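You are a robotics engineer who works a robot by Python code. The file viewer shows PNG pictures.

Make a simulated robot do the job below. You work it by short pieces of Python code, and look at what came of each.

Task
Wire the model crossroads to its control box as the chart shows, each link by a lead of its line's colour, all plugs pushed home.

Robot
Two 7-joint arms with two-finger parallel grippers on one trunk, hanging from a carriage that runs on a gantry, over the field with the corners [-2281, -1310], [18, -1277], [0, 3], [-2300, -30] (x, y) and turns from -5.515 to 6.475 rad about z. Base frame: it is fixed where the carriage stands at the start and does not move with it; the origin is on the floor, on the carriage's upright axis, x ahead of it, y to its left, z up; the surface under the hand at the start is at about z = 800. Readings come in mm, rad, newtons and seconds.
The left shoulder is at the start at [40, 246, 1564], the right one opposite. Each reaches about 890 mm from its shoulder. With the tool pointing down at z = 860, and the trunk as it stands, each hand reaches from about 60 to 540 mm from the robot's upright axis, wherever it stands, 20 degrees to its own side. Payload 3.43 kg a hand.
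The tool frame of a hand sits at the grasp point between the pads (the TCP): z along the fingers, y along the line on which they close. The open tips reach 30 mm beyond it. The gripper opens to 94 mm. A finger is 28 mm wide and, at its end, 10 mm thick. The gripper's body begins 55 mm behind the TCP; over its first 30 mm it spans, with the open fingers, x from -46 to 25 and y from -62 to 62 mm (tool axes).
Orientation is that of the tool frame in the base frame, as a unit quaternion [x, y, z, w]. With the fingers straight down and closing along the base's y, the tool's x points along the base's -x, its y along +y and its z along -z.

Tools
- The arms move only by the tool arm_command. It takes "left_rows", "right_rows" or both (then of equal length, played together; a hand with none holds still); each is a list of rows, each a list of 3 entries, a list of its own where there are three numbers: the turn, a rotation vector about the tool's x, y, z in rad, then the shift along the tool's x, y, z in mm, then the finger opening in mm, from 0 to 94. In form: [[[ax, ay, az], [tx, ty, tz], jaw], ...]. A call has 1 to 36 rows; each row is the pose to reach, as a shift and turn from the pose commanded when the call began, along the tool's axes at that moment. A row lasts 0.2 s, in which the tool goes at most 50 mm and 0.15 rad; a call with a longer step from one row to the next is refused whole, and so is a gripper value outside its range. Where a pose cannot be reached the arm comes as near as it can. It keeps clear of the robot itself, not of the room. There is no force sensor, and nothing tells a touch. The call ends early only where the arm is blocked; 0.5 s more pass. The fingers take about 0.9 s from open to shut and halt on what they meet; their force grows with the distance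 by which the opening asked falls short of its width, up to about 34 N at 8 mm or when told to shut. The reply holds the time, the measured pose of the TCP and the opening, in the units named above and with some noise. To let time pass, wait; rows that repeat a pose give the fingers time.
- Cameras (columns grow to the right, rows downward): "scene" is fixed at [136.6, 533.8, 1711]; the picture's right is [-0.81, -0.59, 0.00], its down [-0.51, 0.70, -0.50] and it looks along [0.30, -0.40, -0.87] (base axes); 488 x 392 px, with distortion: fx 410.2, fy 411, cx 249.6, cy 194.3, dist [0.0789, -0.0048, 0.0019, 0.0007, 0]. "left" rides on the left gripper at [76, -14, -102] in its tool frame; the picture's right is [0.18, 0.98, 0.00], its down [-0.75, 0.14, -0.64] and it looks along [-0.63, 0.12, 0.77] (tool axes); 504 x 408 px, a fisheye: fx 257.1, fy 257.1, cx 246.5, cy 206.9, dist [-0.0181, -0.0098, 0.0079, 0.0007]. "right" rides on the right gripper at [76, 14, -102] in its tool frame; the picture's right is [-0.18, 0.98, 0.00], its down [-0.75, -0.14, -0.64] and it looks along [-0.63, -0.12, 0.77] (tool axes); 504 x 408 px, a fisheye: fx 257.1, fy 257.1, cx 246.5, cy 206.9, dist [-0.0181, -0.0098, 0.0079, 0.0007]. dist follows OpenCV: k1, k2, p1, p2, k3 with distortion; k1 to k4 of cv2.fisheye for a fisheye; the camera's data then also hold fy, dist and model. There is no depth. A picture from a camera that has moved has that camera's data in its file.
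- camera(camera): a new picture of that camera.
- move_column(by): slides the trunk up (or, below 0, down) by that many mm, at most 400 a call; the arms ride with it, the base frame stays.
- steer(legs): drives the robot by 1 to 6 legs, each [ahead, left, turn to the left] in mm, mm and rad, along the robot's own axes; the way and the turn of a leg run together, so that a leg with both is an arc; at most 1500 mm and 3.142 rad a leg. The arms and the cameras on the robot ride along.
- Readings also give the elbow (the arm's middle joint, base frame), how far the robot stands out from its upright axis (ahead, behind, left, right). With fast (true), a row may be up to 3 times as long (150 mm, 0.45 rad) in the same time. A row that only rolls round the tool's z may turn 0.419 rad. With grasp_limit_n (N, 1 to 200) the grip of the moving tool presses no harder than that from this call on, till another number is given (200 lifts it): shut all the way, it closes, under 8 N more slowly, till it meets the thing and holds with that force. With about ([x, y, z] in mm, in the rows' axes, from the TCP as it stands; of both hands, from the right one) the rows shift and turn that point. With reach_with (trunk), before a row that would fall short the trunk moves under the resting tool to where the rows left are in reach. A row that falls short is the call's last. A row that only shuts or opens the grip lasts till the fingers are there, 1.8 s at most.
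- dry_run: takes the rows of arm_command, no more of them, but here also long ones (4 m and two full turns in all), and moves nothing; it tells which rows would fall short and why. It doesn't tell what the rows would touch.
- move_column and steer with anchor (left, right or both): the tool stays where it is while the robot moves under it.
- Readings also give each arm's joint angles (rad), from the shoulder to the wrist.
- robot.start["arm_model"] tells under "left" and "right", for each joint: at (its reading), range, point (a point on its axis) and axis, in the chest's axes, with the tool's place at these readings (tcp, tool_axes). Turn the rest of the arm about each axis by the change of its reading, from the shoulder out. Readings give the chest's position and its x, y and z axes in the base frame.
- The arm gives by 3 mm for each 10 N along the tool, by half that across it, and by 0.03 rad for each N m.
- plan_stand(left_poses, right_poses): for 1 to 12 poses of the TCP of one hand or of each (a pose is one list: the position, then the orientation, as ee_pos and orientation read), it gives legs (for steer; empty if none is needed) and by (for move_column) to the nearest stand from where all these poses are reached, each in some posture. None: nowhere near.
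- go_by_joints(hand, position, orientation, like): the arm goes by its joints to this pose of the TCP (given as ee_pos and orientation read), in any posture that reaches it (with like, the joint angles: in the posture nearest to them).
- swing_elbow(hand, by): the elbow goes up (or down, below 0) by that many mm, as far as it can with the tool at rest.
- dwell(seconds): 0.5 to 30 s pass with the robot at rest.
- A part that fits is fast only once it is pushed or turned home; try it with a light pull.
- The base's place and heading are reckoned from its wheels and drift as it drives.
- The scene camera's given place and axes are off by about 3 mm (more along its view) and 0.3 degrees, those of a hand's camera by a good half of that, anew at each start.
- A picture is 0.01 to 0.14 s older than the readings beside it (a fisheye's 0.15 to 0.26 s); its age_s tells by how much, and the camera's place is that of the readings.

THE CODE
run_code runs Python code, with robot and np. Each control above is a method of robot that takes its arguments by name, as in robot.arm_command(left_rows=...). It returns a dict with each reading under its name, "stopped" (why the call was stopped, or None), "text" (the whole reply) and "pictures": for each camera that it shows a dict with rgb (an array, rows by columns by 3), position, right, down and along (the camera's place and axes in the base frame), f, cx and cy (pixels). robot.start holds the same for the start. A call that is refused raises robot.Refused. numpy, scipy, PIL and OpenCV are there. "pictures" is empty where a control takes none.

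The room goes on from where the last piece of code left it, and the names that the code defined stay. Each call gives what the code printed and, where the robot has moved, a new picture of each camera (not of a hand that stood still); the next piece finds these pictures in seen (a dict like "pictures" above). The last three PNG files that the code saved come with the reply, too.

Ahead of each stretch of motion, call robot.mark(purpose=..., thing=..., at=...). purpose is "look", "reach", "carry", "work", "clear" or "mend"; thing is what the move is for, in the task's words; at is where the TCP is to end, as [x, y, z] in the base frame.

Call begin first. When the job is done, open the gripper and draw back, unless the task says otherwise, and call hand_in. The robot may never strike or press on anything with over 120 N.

Request:
begin()

```text
The code runs in /workdir/runs/start0.
clock: 0.0
left_ee_pos: [441.7, 458.5, 1086.4]
left_orientation: [0.0, 1.0, 0.0, 0.0]
left_grip_width: 94.4
left_joint angles: [0.162, 0.094, 0.463, 1.578, 0.054, -1.765, -0.525]
left_elbow: [120.9, 291.4, 1239.5]
right_ee_pos: [463.0, -4.0, 1033.7]
right_orientation: [-0.001, 1.0, 0.001, 0.0]
right_grip_width: 94.2
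right_joint angles: [0.262, -0.136, -0.452, 1.293, -0.284, -1.588, 0.756]
right_elbow: [152.1, -187.7, 1248.9]
trunk travel left (down, up): [-717.0, 64.0]
robot x, y, heading: [1.2, 3.7, 0.004]
stands out: [518.0, 94.0, 521.0, 311.0]
chest position: [0.5, 0.0, 1563.9]
chest axes: [[1.0, 0.0, 0.0], [0.0, 1.0, 0.0], [0.0, 0.0, 1.0]]
at 0 s; pictures: scene, right, left
```

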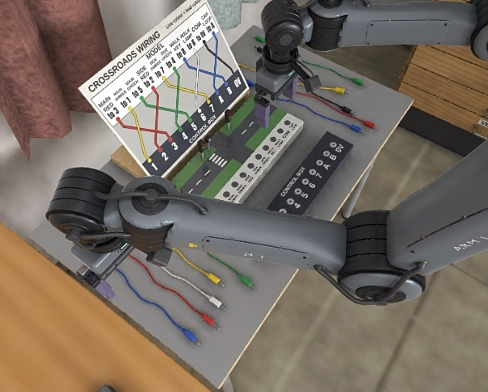

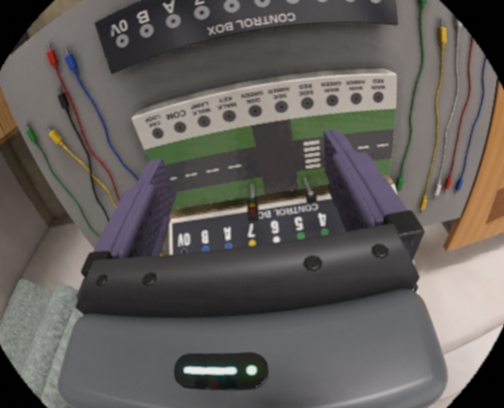

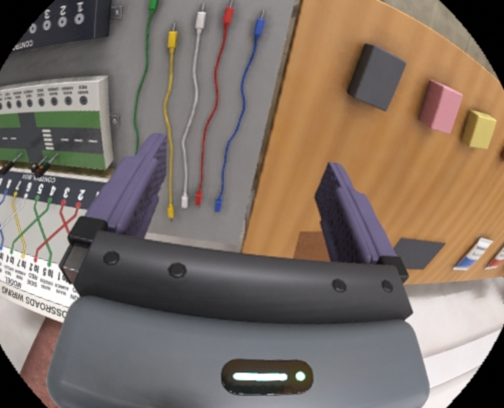

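```python
import cv2, json
from PIL import Image
S=robot.start
print(S.keys())
for k,v in S['pictures'].items():
    print(k,{a:(b if a!='rgb' else b.shape) for a,b in v.items()})
print(S['text'])
print(S['arm_model'])
def up(img,name,box=None,s=3,rot=0):
    im=Image.fromarray(img)
    if box: im=im.crop(box)
    im=im.resize((int(im.width*s),int(im.height*s)),Image.LANCZOS)
    if rot: im=im.rotate(rot,expand=True,resample=Image.BICUBIC)
    im.save(name)
up(S['pictures']['scene']['rgb'],'a.png',(70,0,270,190),6)
up(S['pictures']['right']['rgb'],'b.png',None,3,180)
up(S['pictures']['left']['rgb'],'c.png',None,3,180)
```

```text
dict_keys(['stopped', 'text', 'clock', 'left_ee_pos', 'left_orientation', 'left_grip_width', 'left_joint angles', 'left_elbow', 'right_ee_pos', 'right_orientation', 'right_grip_width', 'right_joint angles', 'right_elbow', 'trunk travel left (down, up)', 'robot x, y, heading', 'stands out', 'chest position', 'chest axes', 'pictures', 'arm_model'])
scene {'position': array([ 136.6,  533.8, 1711. ]), 'right': array([-0.8075, -0.5899,  0.    ]), 'down': array([-0.5106,  0.6988, -0.5009]), 'along': array([ 0.2955, -0.4045, -0.8655]), 'f': 410.2, 'cx': 249.6, 'cy': 194.3, 'fy': 411.0, 'dist': array([ 0.0789, -0.0048,  0.0019,  0.0007,  0.    ]), 'model': 'radial', 'age_s': 0.053, 'rgb': (392, 488, 3)}
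right {'position': array([ 388. ,   10.1, 1135.5]), 'right': array([ 1.846e-01,  9.829e-01, -8.000e-04]), 'down': array([ 0.7535, -0.141 ,  0.6422]), 'along': array([ 0.6311, -0.1191, -0.7665]), 'f': 257.1, 'cx': 246.5, 'cy': 206.9, 'fy': 257.1, 'dist': array([-0.0181, -0.0098,  0.0079,  0.0007]), 'model': 'fisheye', 'age_s': 0.225, 'rgb': (408, 504, 3)}
left {'position': array([ 364.9,  445.2, 1187.4]), 'right': array([-1.838e-01,  9.830e-01,  2.000e-04]), 'down': array([0.7539, 0.1409, 0.6418]), 'along': array([ 0.6308,  0.1182, -0.7669]), 'f': 257.1, 'cx': 246.5, 'cy': 206.9, 'fy': 257.1, 'dist': array([-0.0181, -0.0098,  0.0079,  0.0007]), 'model': 'fisheye', 'age_s': 0.187, 'rgb': (408, 504, 3)}
clock: 0.0
left_ee_pos: [441.7, 458.5, 1086.4]
left_orientation: [0.0, 1.0, 0.0, 0.0]
left_grip_width: 94.4
left_joint angles: [0.162, 0.094, 0.463, 1.578, 0.054, -1.765, -0.525]
left_elbow: [120.9, 291.4, 1239.5]
right_ee_pos: [463.0, -4.0, 1033.7]
right_orientation: [-0.001, 1.0, 0.001, 0.0]
right_grip_width: 94.2
right_joint angles: [0.262, -0.136, -0.452, 1.293, -0.284, -1.588, 0.756]
right_elbow: [152.1, -187.7, 1248.9]
trunk travel left (down, up): [-717.0, 64.0]
robot x, y, heading: [1.2, 3.7, 0.004]
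stands out: [518.0, 94.0, 521.0, 311.0]
chest position: [0.5, 0.0, 1563.9]
chest axes: [[1.0, 0.0, 0.0], [0.0, 1.0, 0.0], [0.0, 0.0, 1.0]]
{'left': {'at': [0.16179, 0.09338, 0.46234, 1.57778, 0.0548, -1.76453, -0.52465], 'range': [[-1.15192, 2.96706], [-0.40143, 2.56563], [-2.56563, 2.56563], [0.03491, 2.51327], [-1.46608, 1.46608], [-2.00713, 2.00713], [-3.00197, 3.00197]], 'point': [[40.0, 173.2, 0.0], [40.0, 246.2, 0.0], [56.3, 255.7, -99.9], [121.8, 291.7, -327.1], [374.8, 420.2, -303.4], [441.1, 458.6, -288.3], [441.1, 458.6, -343.3]], 'axis': [[0.0, -1.0, 0.0], [0.9869, 0.0, 0.1611], [-0.1604, -0.0933, 0.9826], [0.4537, -0.8911, -0.0106], [-0.1666, -0.0964, 0.9813], [0.501, -0.8655, 0.0], [0.0001, 0.0, 1.0]], 'slides': [False, False, False, False, False, False, False], 'tcp': [441.1, 458.6, -478.3], 'tool_axes': [[-1.0, -0.0001, 0.0001], [-0.0001, 1.0, 0.0], [-0.0001, 0.0, -1.0]]}, 'right': {'at': [0.26162, -0.13614, -0.45152, 1.29399, -0.28501, -1.58895, 0.75555], 'range': [[-1.15192, 2.96706], [-0.40143, 2.56563], [-2.56563, 2.56563], [0.03491, 2.51327], [-1.46608, 1.46608], [-2.00713, 2.00713], [-3.00197, 3.00197]], 'point': [[40.0, -173.2, 0.0], [40.0, -246.2, 0.0], [66.0, -232.4, -97.3], [153.5, -186.7, -315.2], [406.2, -58.1, -341.5], [463.1, -4.5, -340.1], [463.1, -4.6, -395.1]], 'axis': [[0.0, -1.0, 0.0], [-0.966, 0.0, -0.2587], [0.2563, 0.1356, -0.957], [0.4531, -0.8915, -0.005], [0.0132, 0.0123, -0.9998], [0.6855, -0.7281, 0.0001], [0.0, -0.0001, -1.0]], 'slides': [False, False, False, False, False, False, False], 'tcp': [463.1, -4.6, -530.1], 'tool_axes': [[-1.0, 0.0003, 0.0], [0.0003, 1.0, -0.0001], [0.0, -0.0001, -1.0]]}}
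at 0 s; pictures: a.png, b.png, c.png
```

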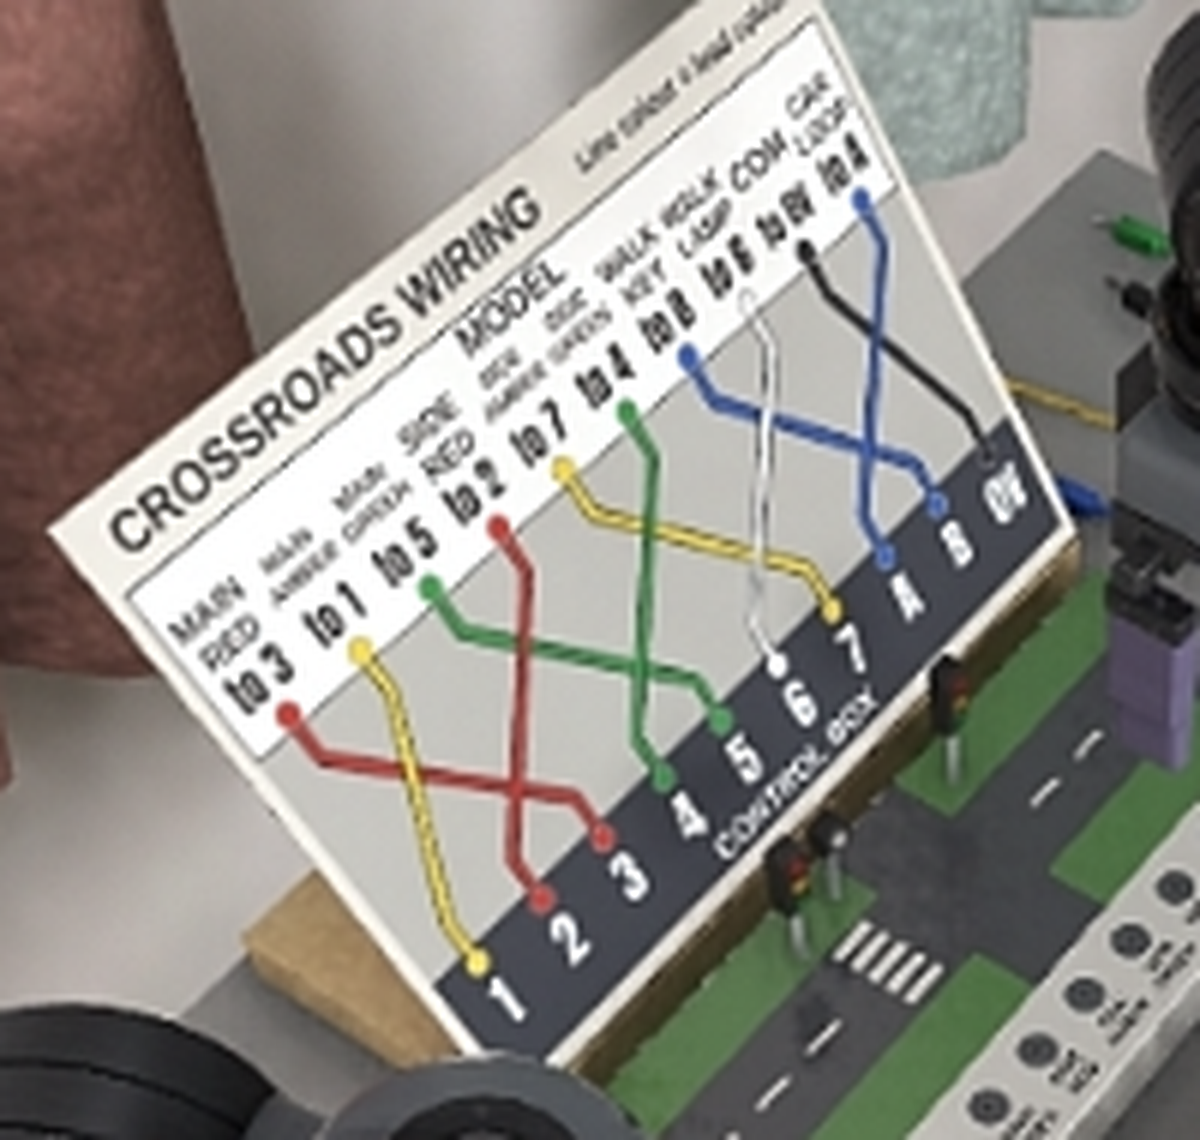

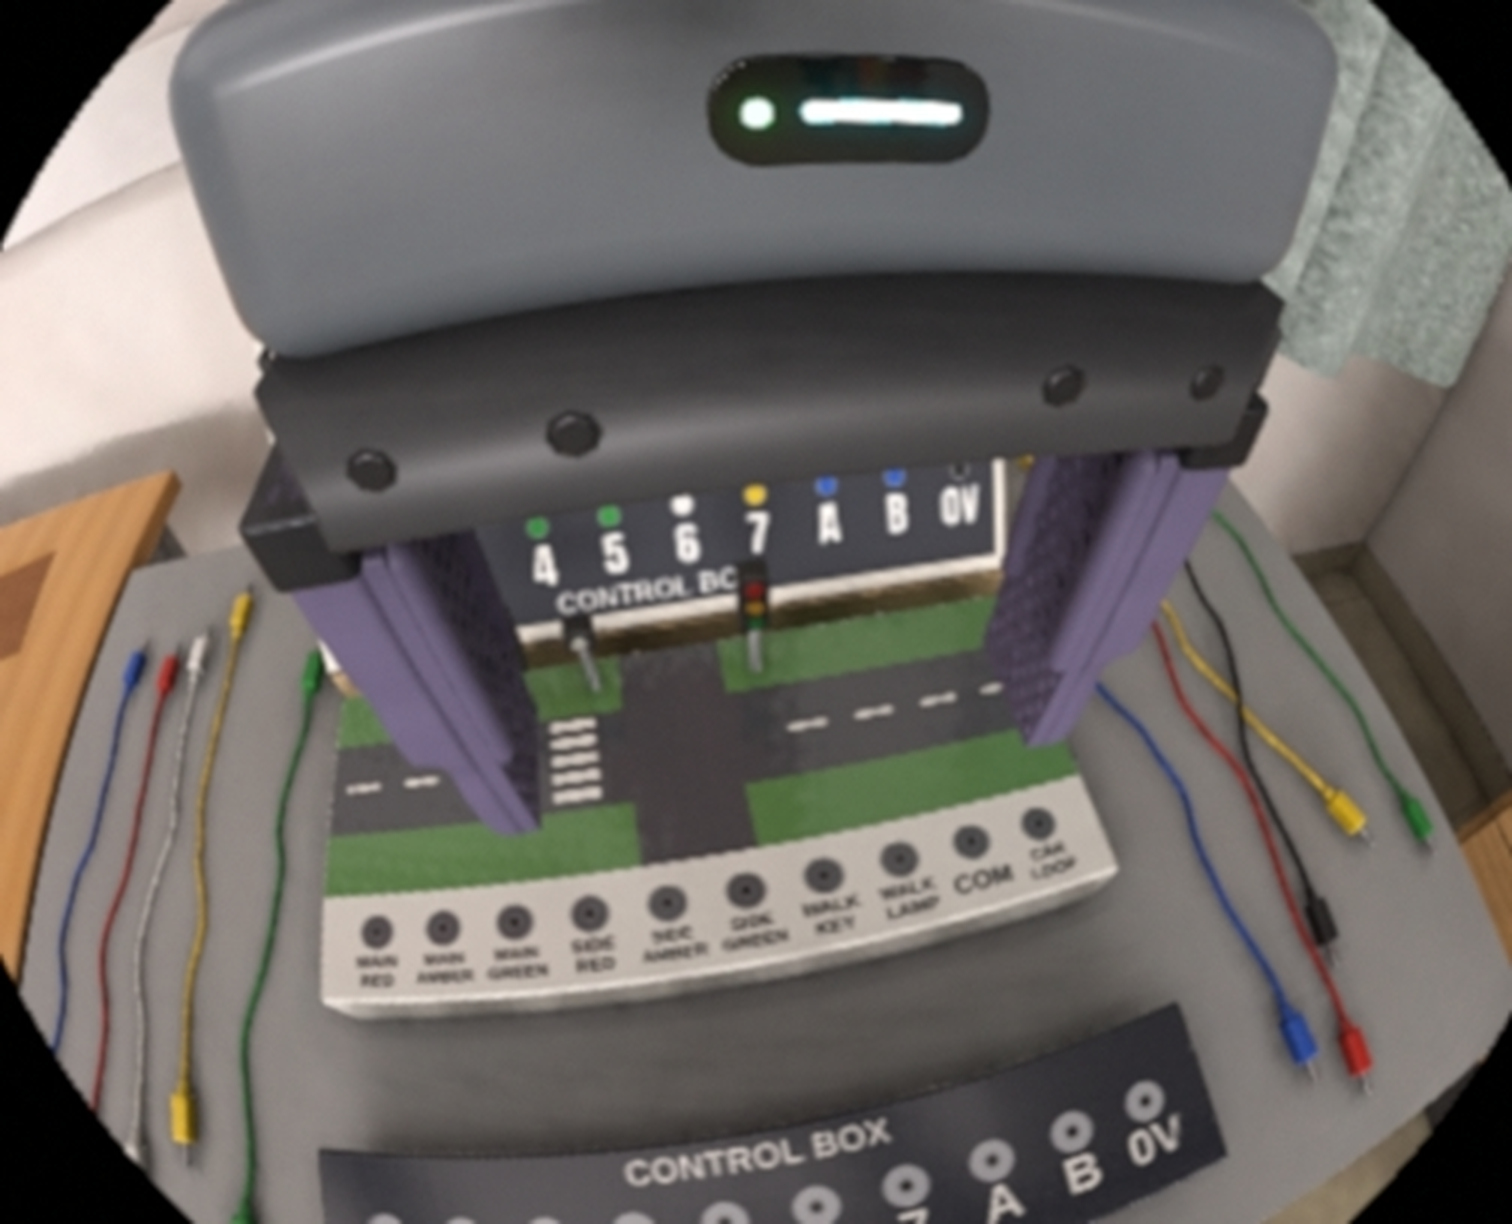

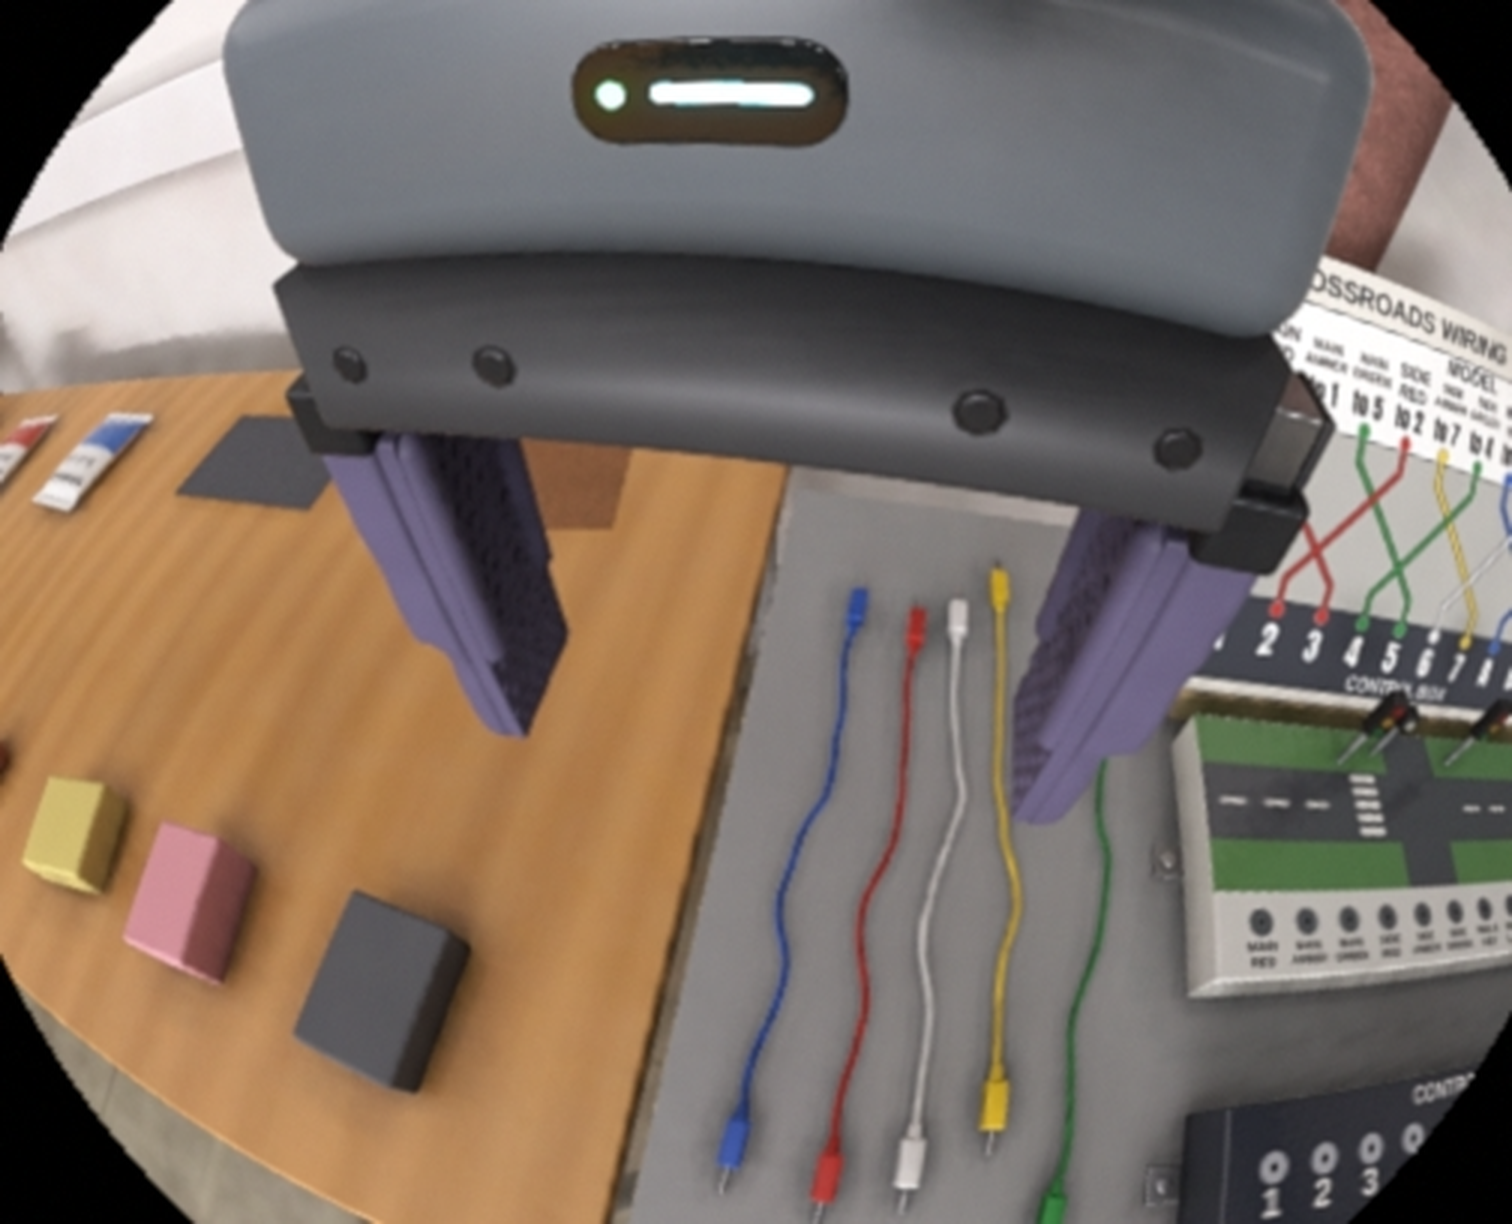

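```python
from scipy.spatial.transform import Rotation as Rot
from scipy.optimize import least_squares
import time
def snap(cam,n=4):
    acc=None;ps=[]
    for i in range(n):
        r=robot.camera(camera=cam); p=r['pictures'][cam]; ps.append(p)
        acc=p['rgb'].astype(float) if acc is None else acc+p['rgb']
    q=dict(ps[-1]); q['rgb']=np.clip(acc/n+.5,0,255).astype(np.uint8)
    for k in ('position','right','down','along'): q[k]=np.mean([p[k] for p in ps],0)
    q['r']={k:v for k,v in r.items() if k!='pictures'}
    q['all']=[p['rgb'] for p in ps]
    return q
def Kof(p): return np.array([[p['f'],0,p['cx']],[0,p.get('fy',p['f']),p['cy']],[0,0,1.]])
def Rc(p):
    M=np.array([p['right'],p['down'],p['along']]).T
    U,_,V=np.linalg.svd(M); return U@V
def ray(p,uv):
    uv=np.array(uv,float).reshape(-1,1,2)
    if p['model']=='fisheye':
        x=(uv[:,0,0]-p['cx'])/p['f']; y=(uv[:,0,1]-p['cy'])/p['fy']; td=np.hypot(x,y)+1e-12; th=td.copy(); k=p['dist']
        for _ in range(20): th=td/(1+k[0]*th**2+k[1]*th**4+k[2]*th**6+k[3]*th**8)
        d=np.c_[x/td*np.sin(th),y/td*np.sin(th),np.cos(th)]
    else:
        n=cv2.undistortPoints(uv,Kof(p),np.array(p['dist']))[:,0]; d=np.c_[n,np.ones(len(n))]; d/=np.linalg.norm(d,axis=1)[:,None]
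    return d@Rc(p).T
def proj(p,X):
    X=np.array(X,float).reshape(-1,3); c=(X-p['position'])@Rc(p); k=p['dist']
    if p['model']=='fisheye':
        r=np.hypot(c[:,0],c[:,1])+1e-12; th=np.arctan2(r,c[:,2]); td=th*(1+k[0]*th**2+k[1]*th**4+k[2]*th**6+k[3]*th**8)
        return np.c_[p['cx']+p['f']*td*c[:,0]/r,p['cy']+p['fy']*td*c[:,1]/r]
    x=c[:,0]/c[:,2];y=c[:,1]/c[:,2];r2=x*x+y*y;g=1+k[0]*r2+k[1]*r2**2+k[4]*r2**3
    return np.c_[p['cx']+p['f']*(x*g+2*k[2]*x*y+k[3]*(r2+2*x*x)),p['cy']+p['fy']*(y*g+k[2]*(r2+2*y*y)+2*k[3]*x*y)]
def onz(p,uv,z):
    d=ray(p,uv); return p['position']+d*((z-p['position'][2])/d[:,2])[:,None]
def tri(obs):
    A=np.zeros((3,3));b=np.zeros(3)
    for p,uv in obs:
        d=ray(p,uv)[0];M=np.eye(3)-np.outer(d,d);A+=M;b+=M@p['position']
    X=np.linalg.solve(A,b); return X,[np.round(proj(p,X)[0]-uv,1) for p,uv in obs]
def ortho(p,z,x0,x1,y0,y1,s=2,grid=50):
    # top view: up = +x, left = +y
    xs=x1-np.arange(int((x1-x0)*s))/s; ys=y1-np.arange(int((y1-y0)*s))/s
    Y,X=np.meshgrid(ys,xs); uv=proj(p,np.c_[X.ravel(),Y.ravel(),np.full(X.size,z)]).astype(np.float32)
    im=cv2.remap(p['rgb'],uv[:,0].reshape(X.shape),uv[:,1].reshape(X.shape),cv2.INTER_CUBIC)
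    if grid:
        ov=im.copy()
        for x in range(int(np.ceil(x0/grid)*grid),int(x1),grid):
            r=int(round((x1-x)*s)); cv2.line(ov,(0,r),(im.shape[1],r),(0,255,255),1); cv2.putText(im,str(x),(2,r-2),0,.45,(255,0,255),1); cv2.putText(ov,str(x),(2,r-2),0,.45,(255,0,255),1)
        for y in range(int(np.ceil(y0/grid)*grid),int(y1),grid):
            c=int(round((y1-y)*s)); cv2.line(ov,(c,0),(c,im.shape[0]),(0,255,255),1); cv2.putText(im,str(y),(c+2,12),0,.45,(255,0,255),1); cv2.putText(ov,str(y),(c+2,12),0,.45,(255,0,255),1)
        im=cv2.addWeighted(im,.75,ov,.25,0)
    return im
def save(im,n): Image.fromarray(im).save(n)
np.set_printoptions(precision=2,suppress=True,linewidth=160)
P0={c:snap(c,8) for c in ('scene','left','right')}
print(P0['left']['r']['text'])
for c,n in zip(('scene','left','right'),'abc'):
    save(ortho(P0[c],800,150,750,-450,500,1.6),n+'.png')
```

```text
taken
at 0 s; pictures: a.png, b.png, c.png
```

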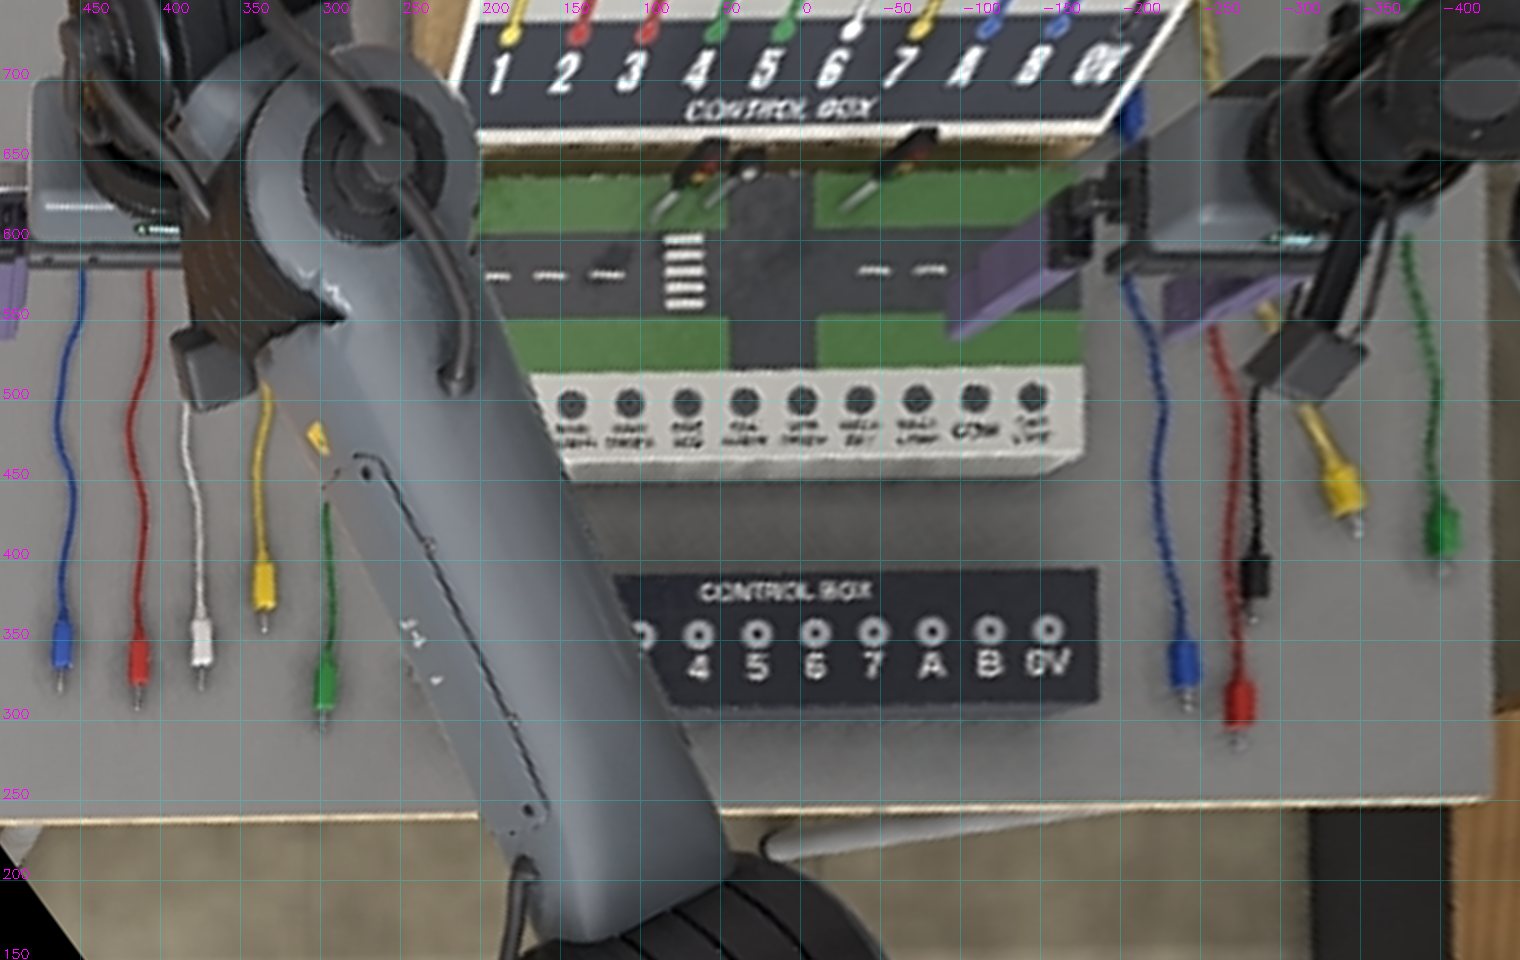

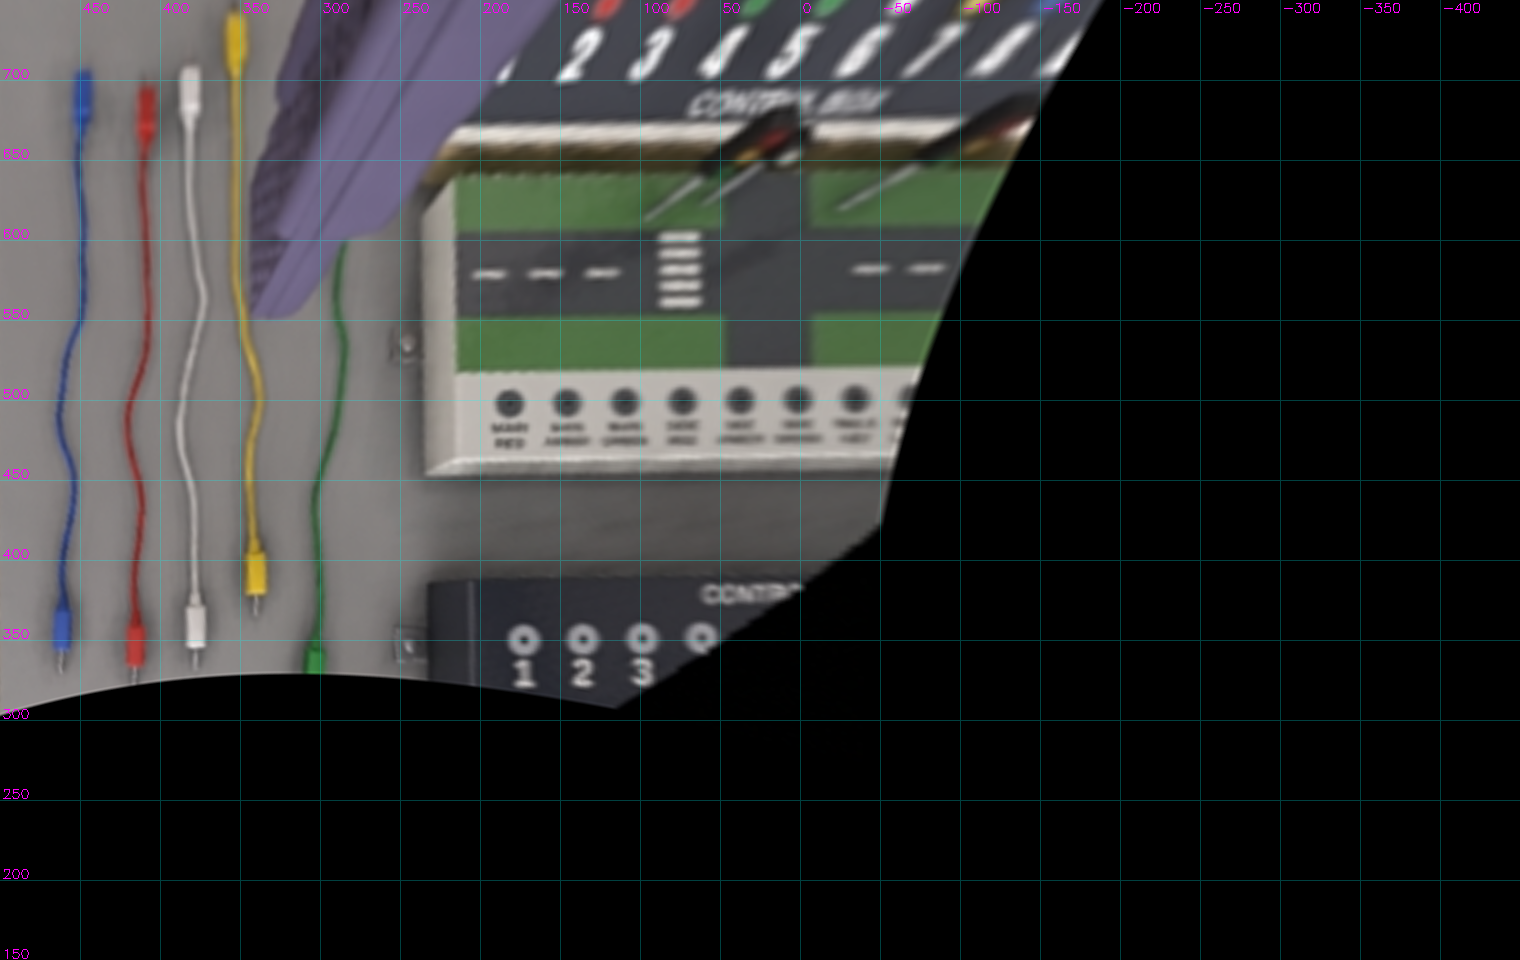

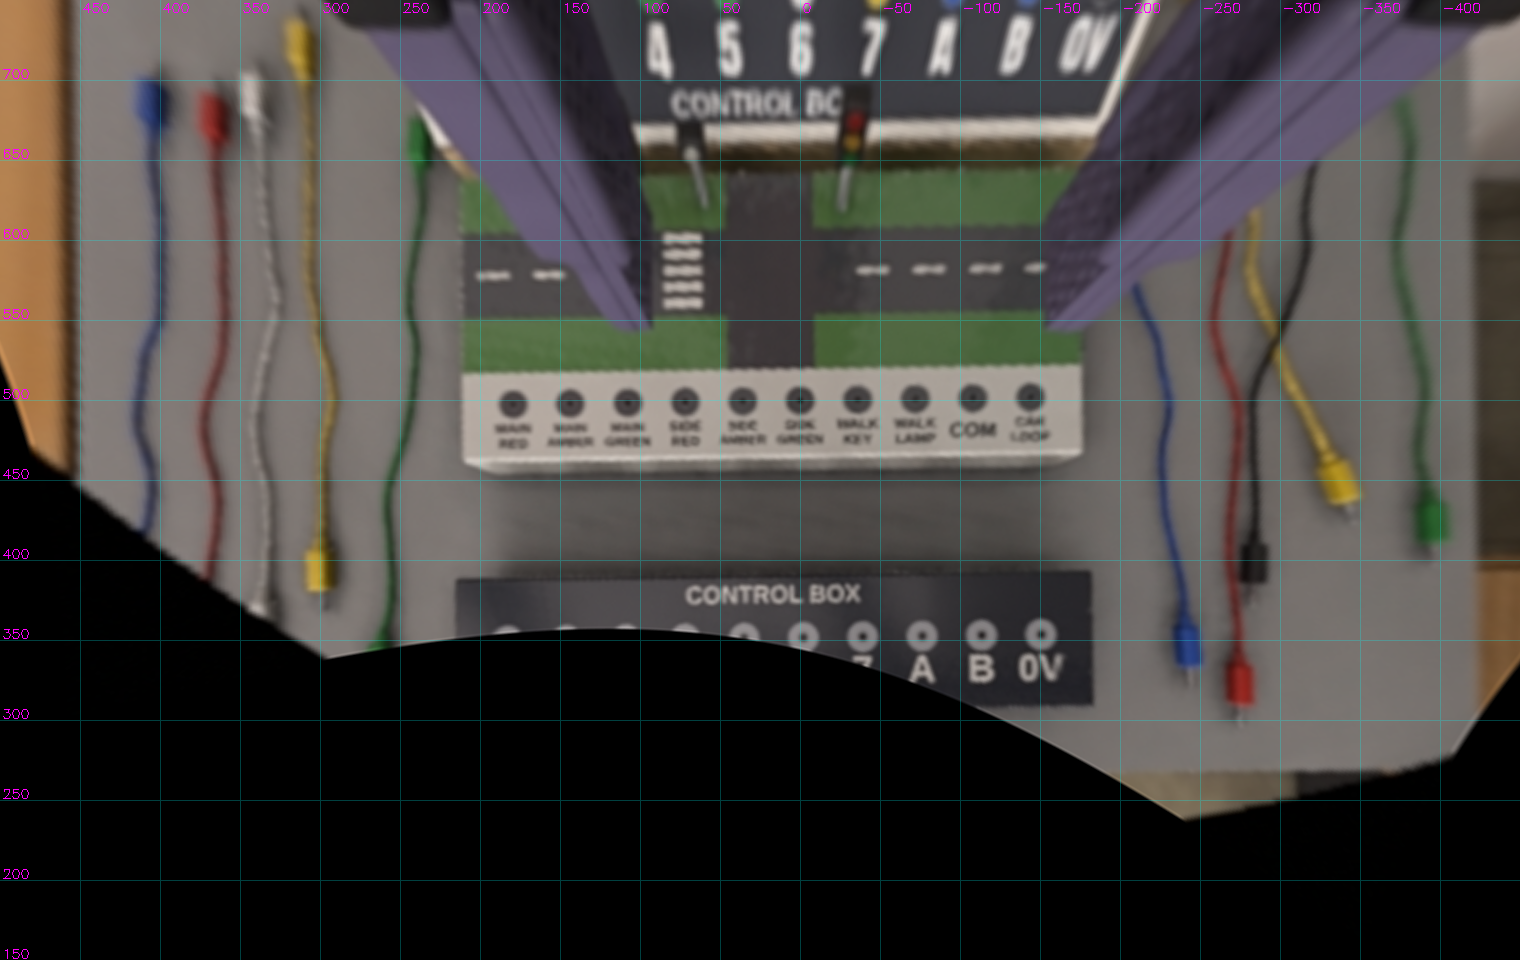

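```python
def o2w(px,py,z=800,x1=750,y1=500,s=1.6): return [x1-py/s,y1-px/s,z]
def T3(**kw):
    obs=[(P0[c],proj(P0[c],o2w(*v))[0]) for c,v in kw.items()]
    return tri(obs)
print('m0',T3(left=(509,403),right=(513,403)))
print('m3',T3(scene=(687,402),left=(682,401),right=(685,401)))
print('m5',T3(scene=(802,400),left=(797,399),right=(800,400)))
print('m9',T3(scene=(1032,396),right=(1030,396)))
print('b4',T3(scene=(698,635),left=(701,638)))
print('b9',T3(scene=(1048,630),right=(1041,634)))
print('yel',T3(scene=(265,585),left=(256,573),right=(316,570)))
print('whi far',T3(left=(190,90),right=(251,95)))
print('blu R',T3(scene=(1184,665),right=(1187,645)))
print('light top',T3(scene=(925,135),right=(858,90)))
for c,n in zip(('scene','left','right'),'abc'):
    save(ortho(P0[c],765,200,800,-450,500,1.6),n+'.png')
```

```text
m0 (array([498.83, 180.44, 797.89]), [array([ 0., -0.]), array([0., 0.])])
m3 (array([499.53,  71.53, 798.98]), [array([-0.4,  0.3]), array([-0.4, -0.1]), array([-0.4, -0.1])])
m5 (array([500.66,  -0.6 , 798.72]), [array([-0.3,  0.3]), array([-0.3, -0.2]), array([-0.4,  0.2])])
m9 (array([ 500.9 , -141.79,  804.31]), [array([-0., -0.]), array([-0. , -0.1])])
b4 (array([351.67,  66.53, 804.97]), [array([0. , 0.1]), array([-0.1,  0.1])])
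b9 (array([ 354.25, -146.61,  809.97]), [array([-0.3,  0.1]), array([-0.6, -0.1])])
yel (array([393.77, 329.54, 768.42]), [array([-0.8,  0.5]), array([-1.1, -0.2]), array([-0.2, -0.3])])
whi far (array([720.84, 375.92, 767.28]), [array([ 0. , -0.2]), array([0. , 0.2])])
blu R (array([ 342.26, -269.76,  763.96]), [array([-0.2,  0.2]), array([-0.4,  0.1])])
light top (array([619.75, -24.82, 880.24]), [array([-0.1, -0.3]), array([ 0.1, -0.5])])
at 0 s; pictures: a.png, b.png, c.png
```

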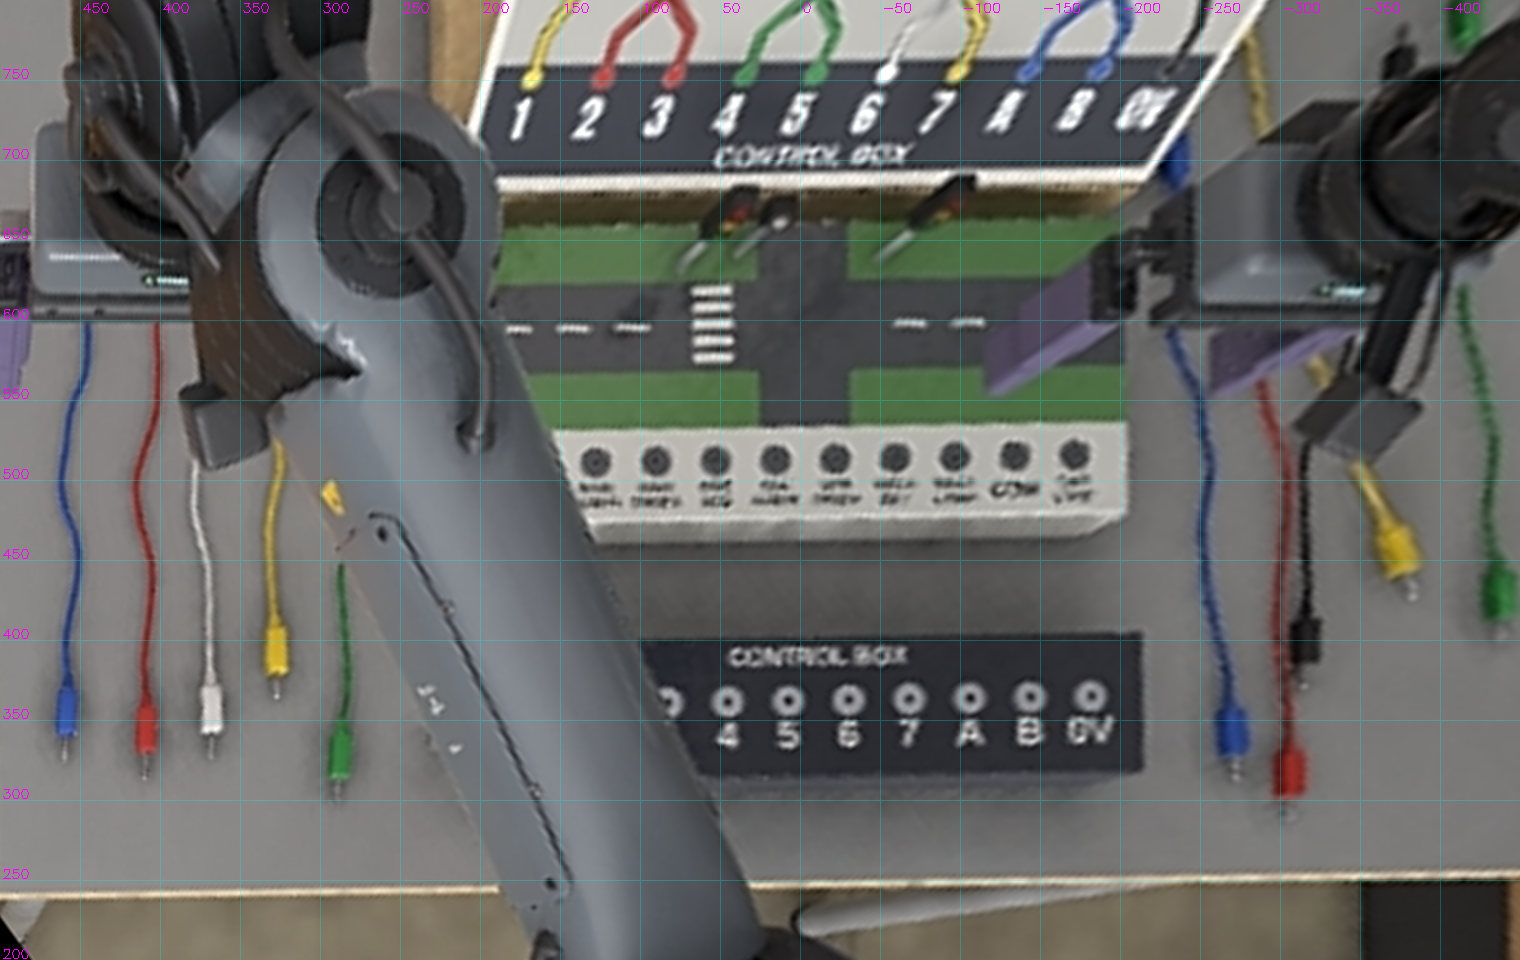

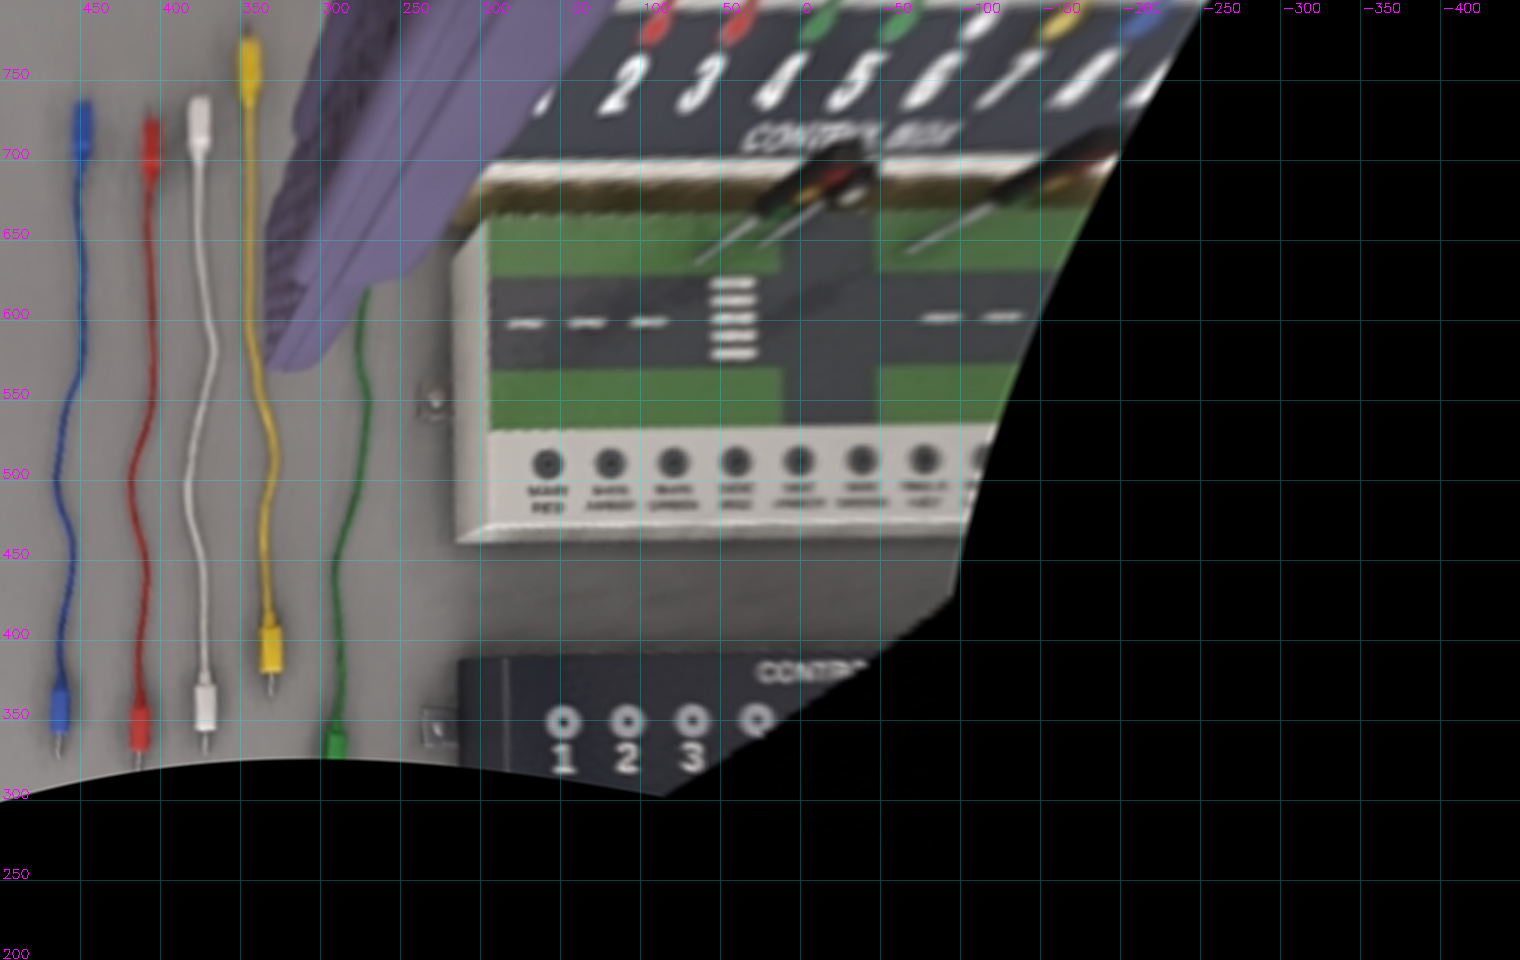

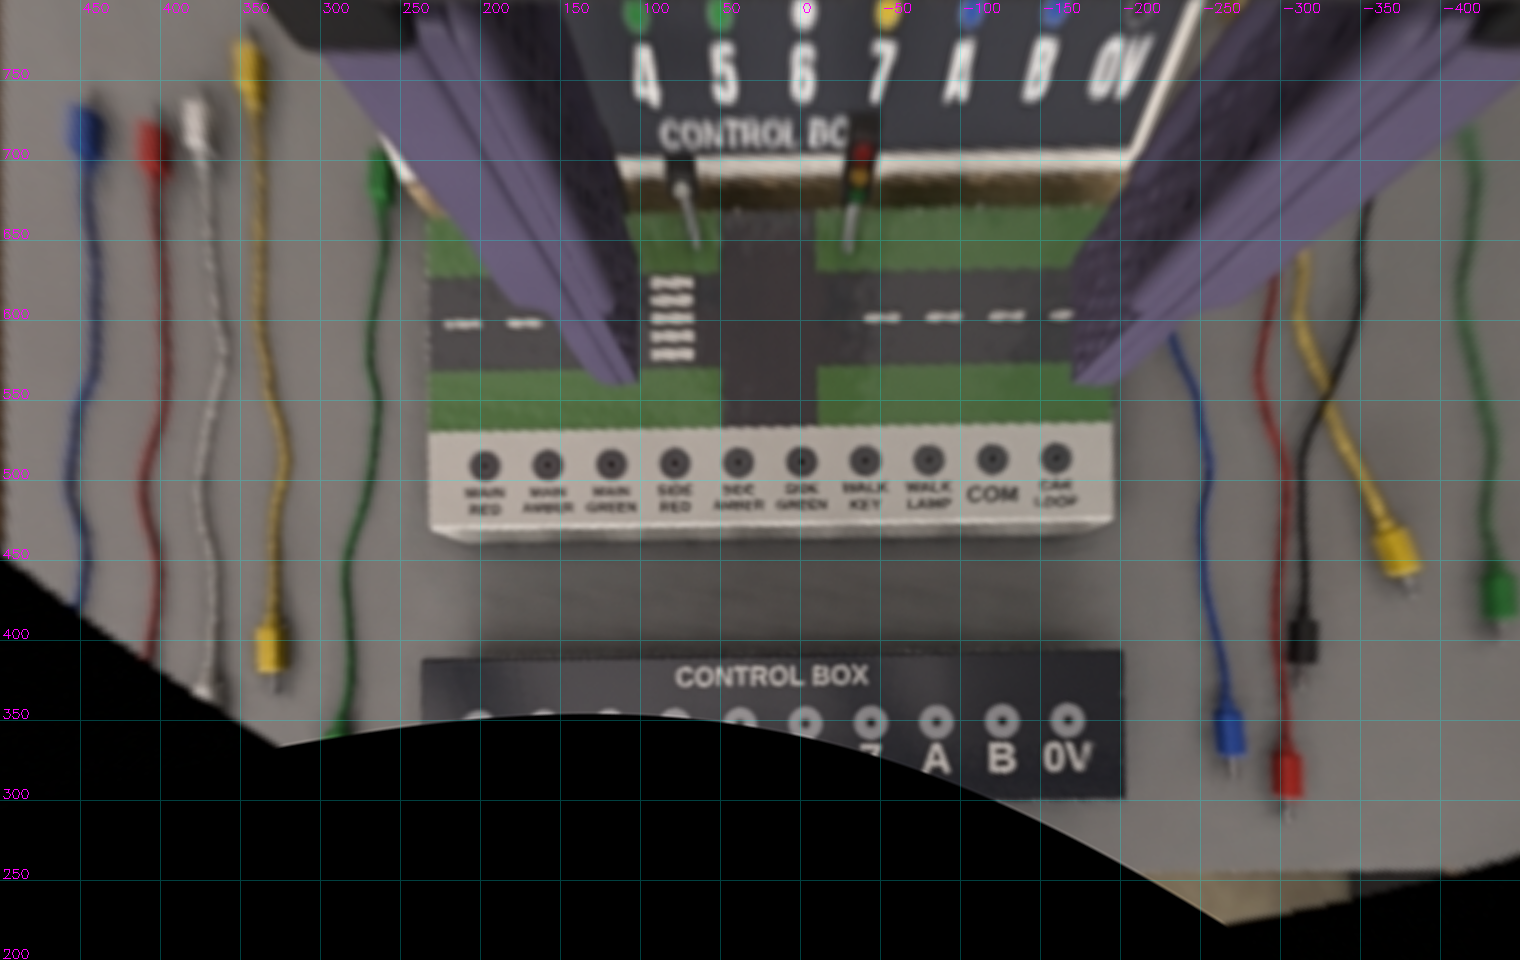

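```python
up(P0['left']['rgb'],'a.png',(135,0,285,110),9,180)
up(P0['scene']['rgb'],'b.png',(235,0,395,140),8)
up(P0['scene']['rgb'],'c.png',(40,160,270,360),6)
```

```text
at 0 s; pictures: a.png, b.png, c.png
```

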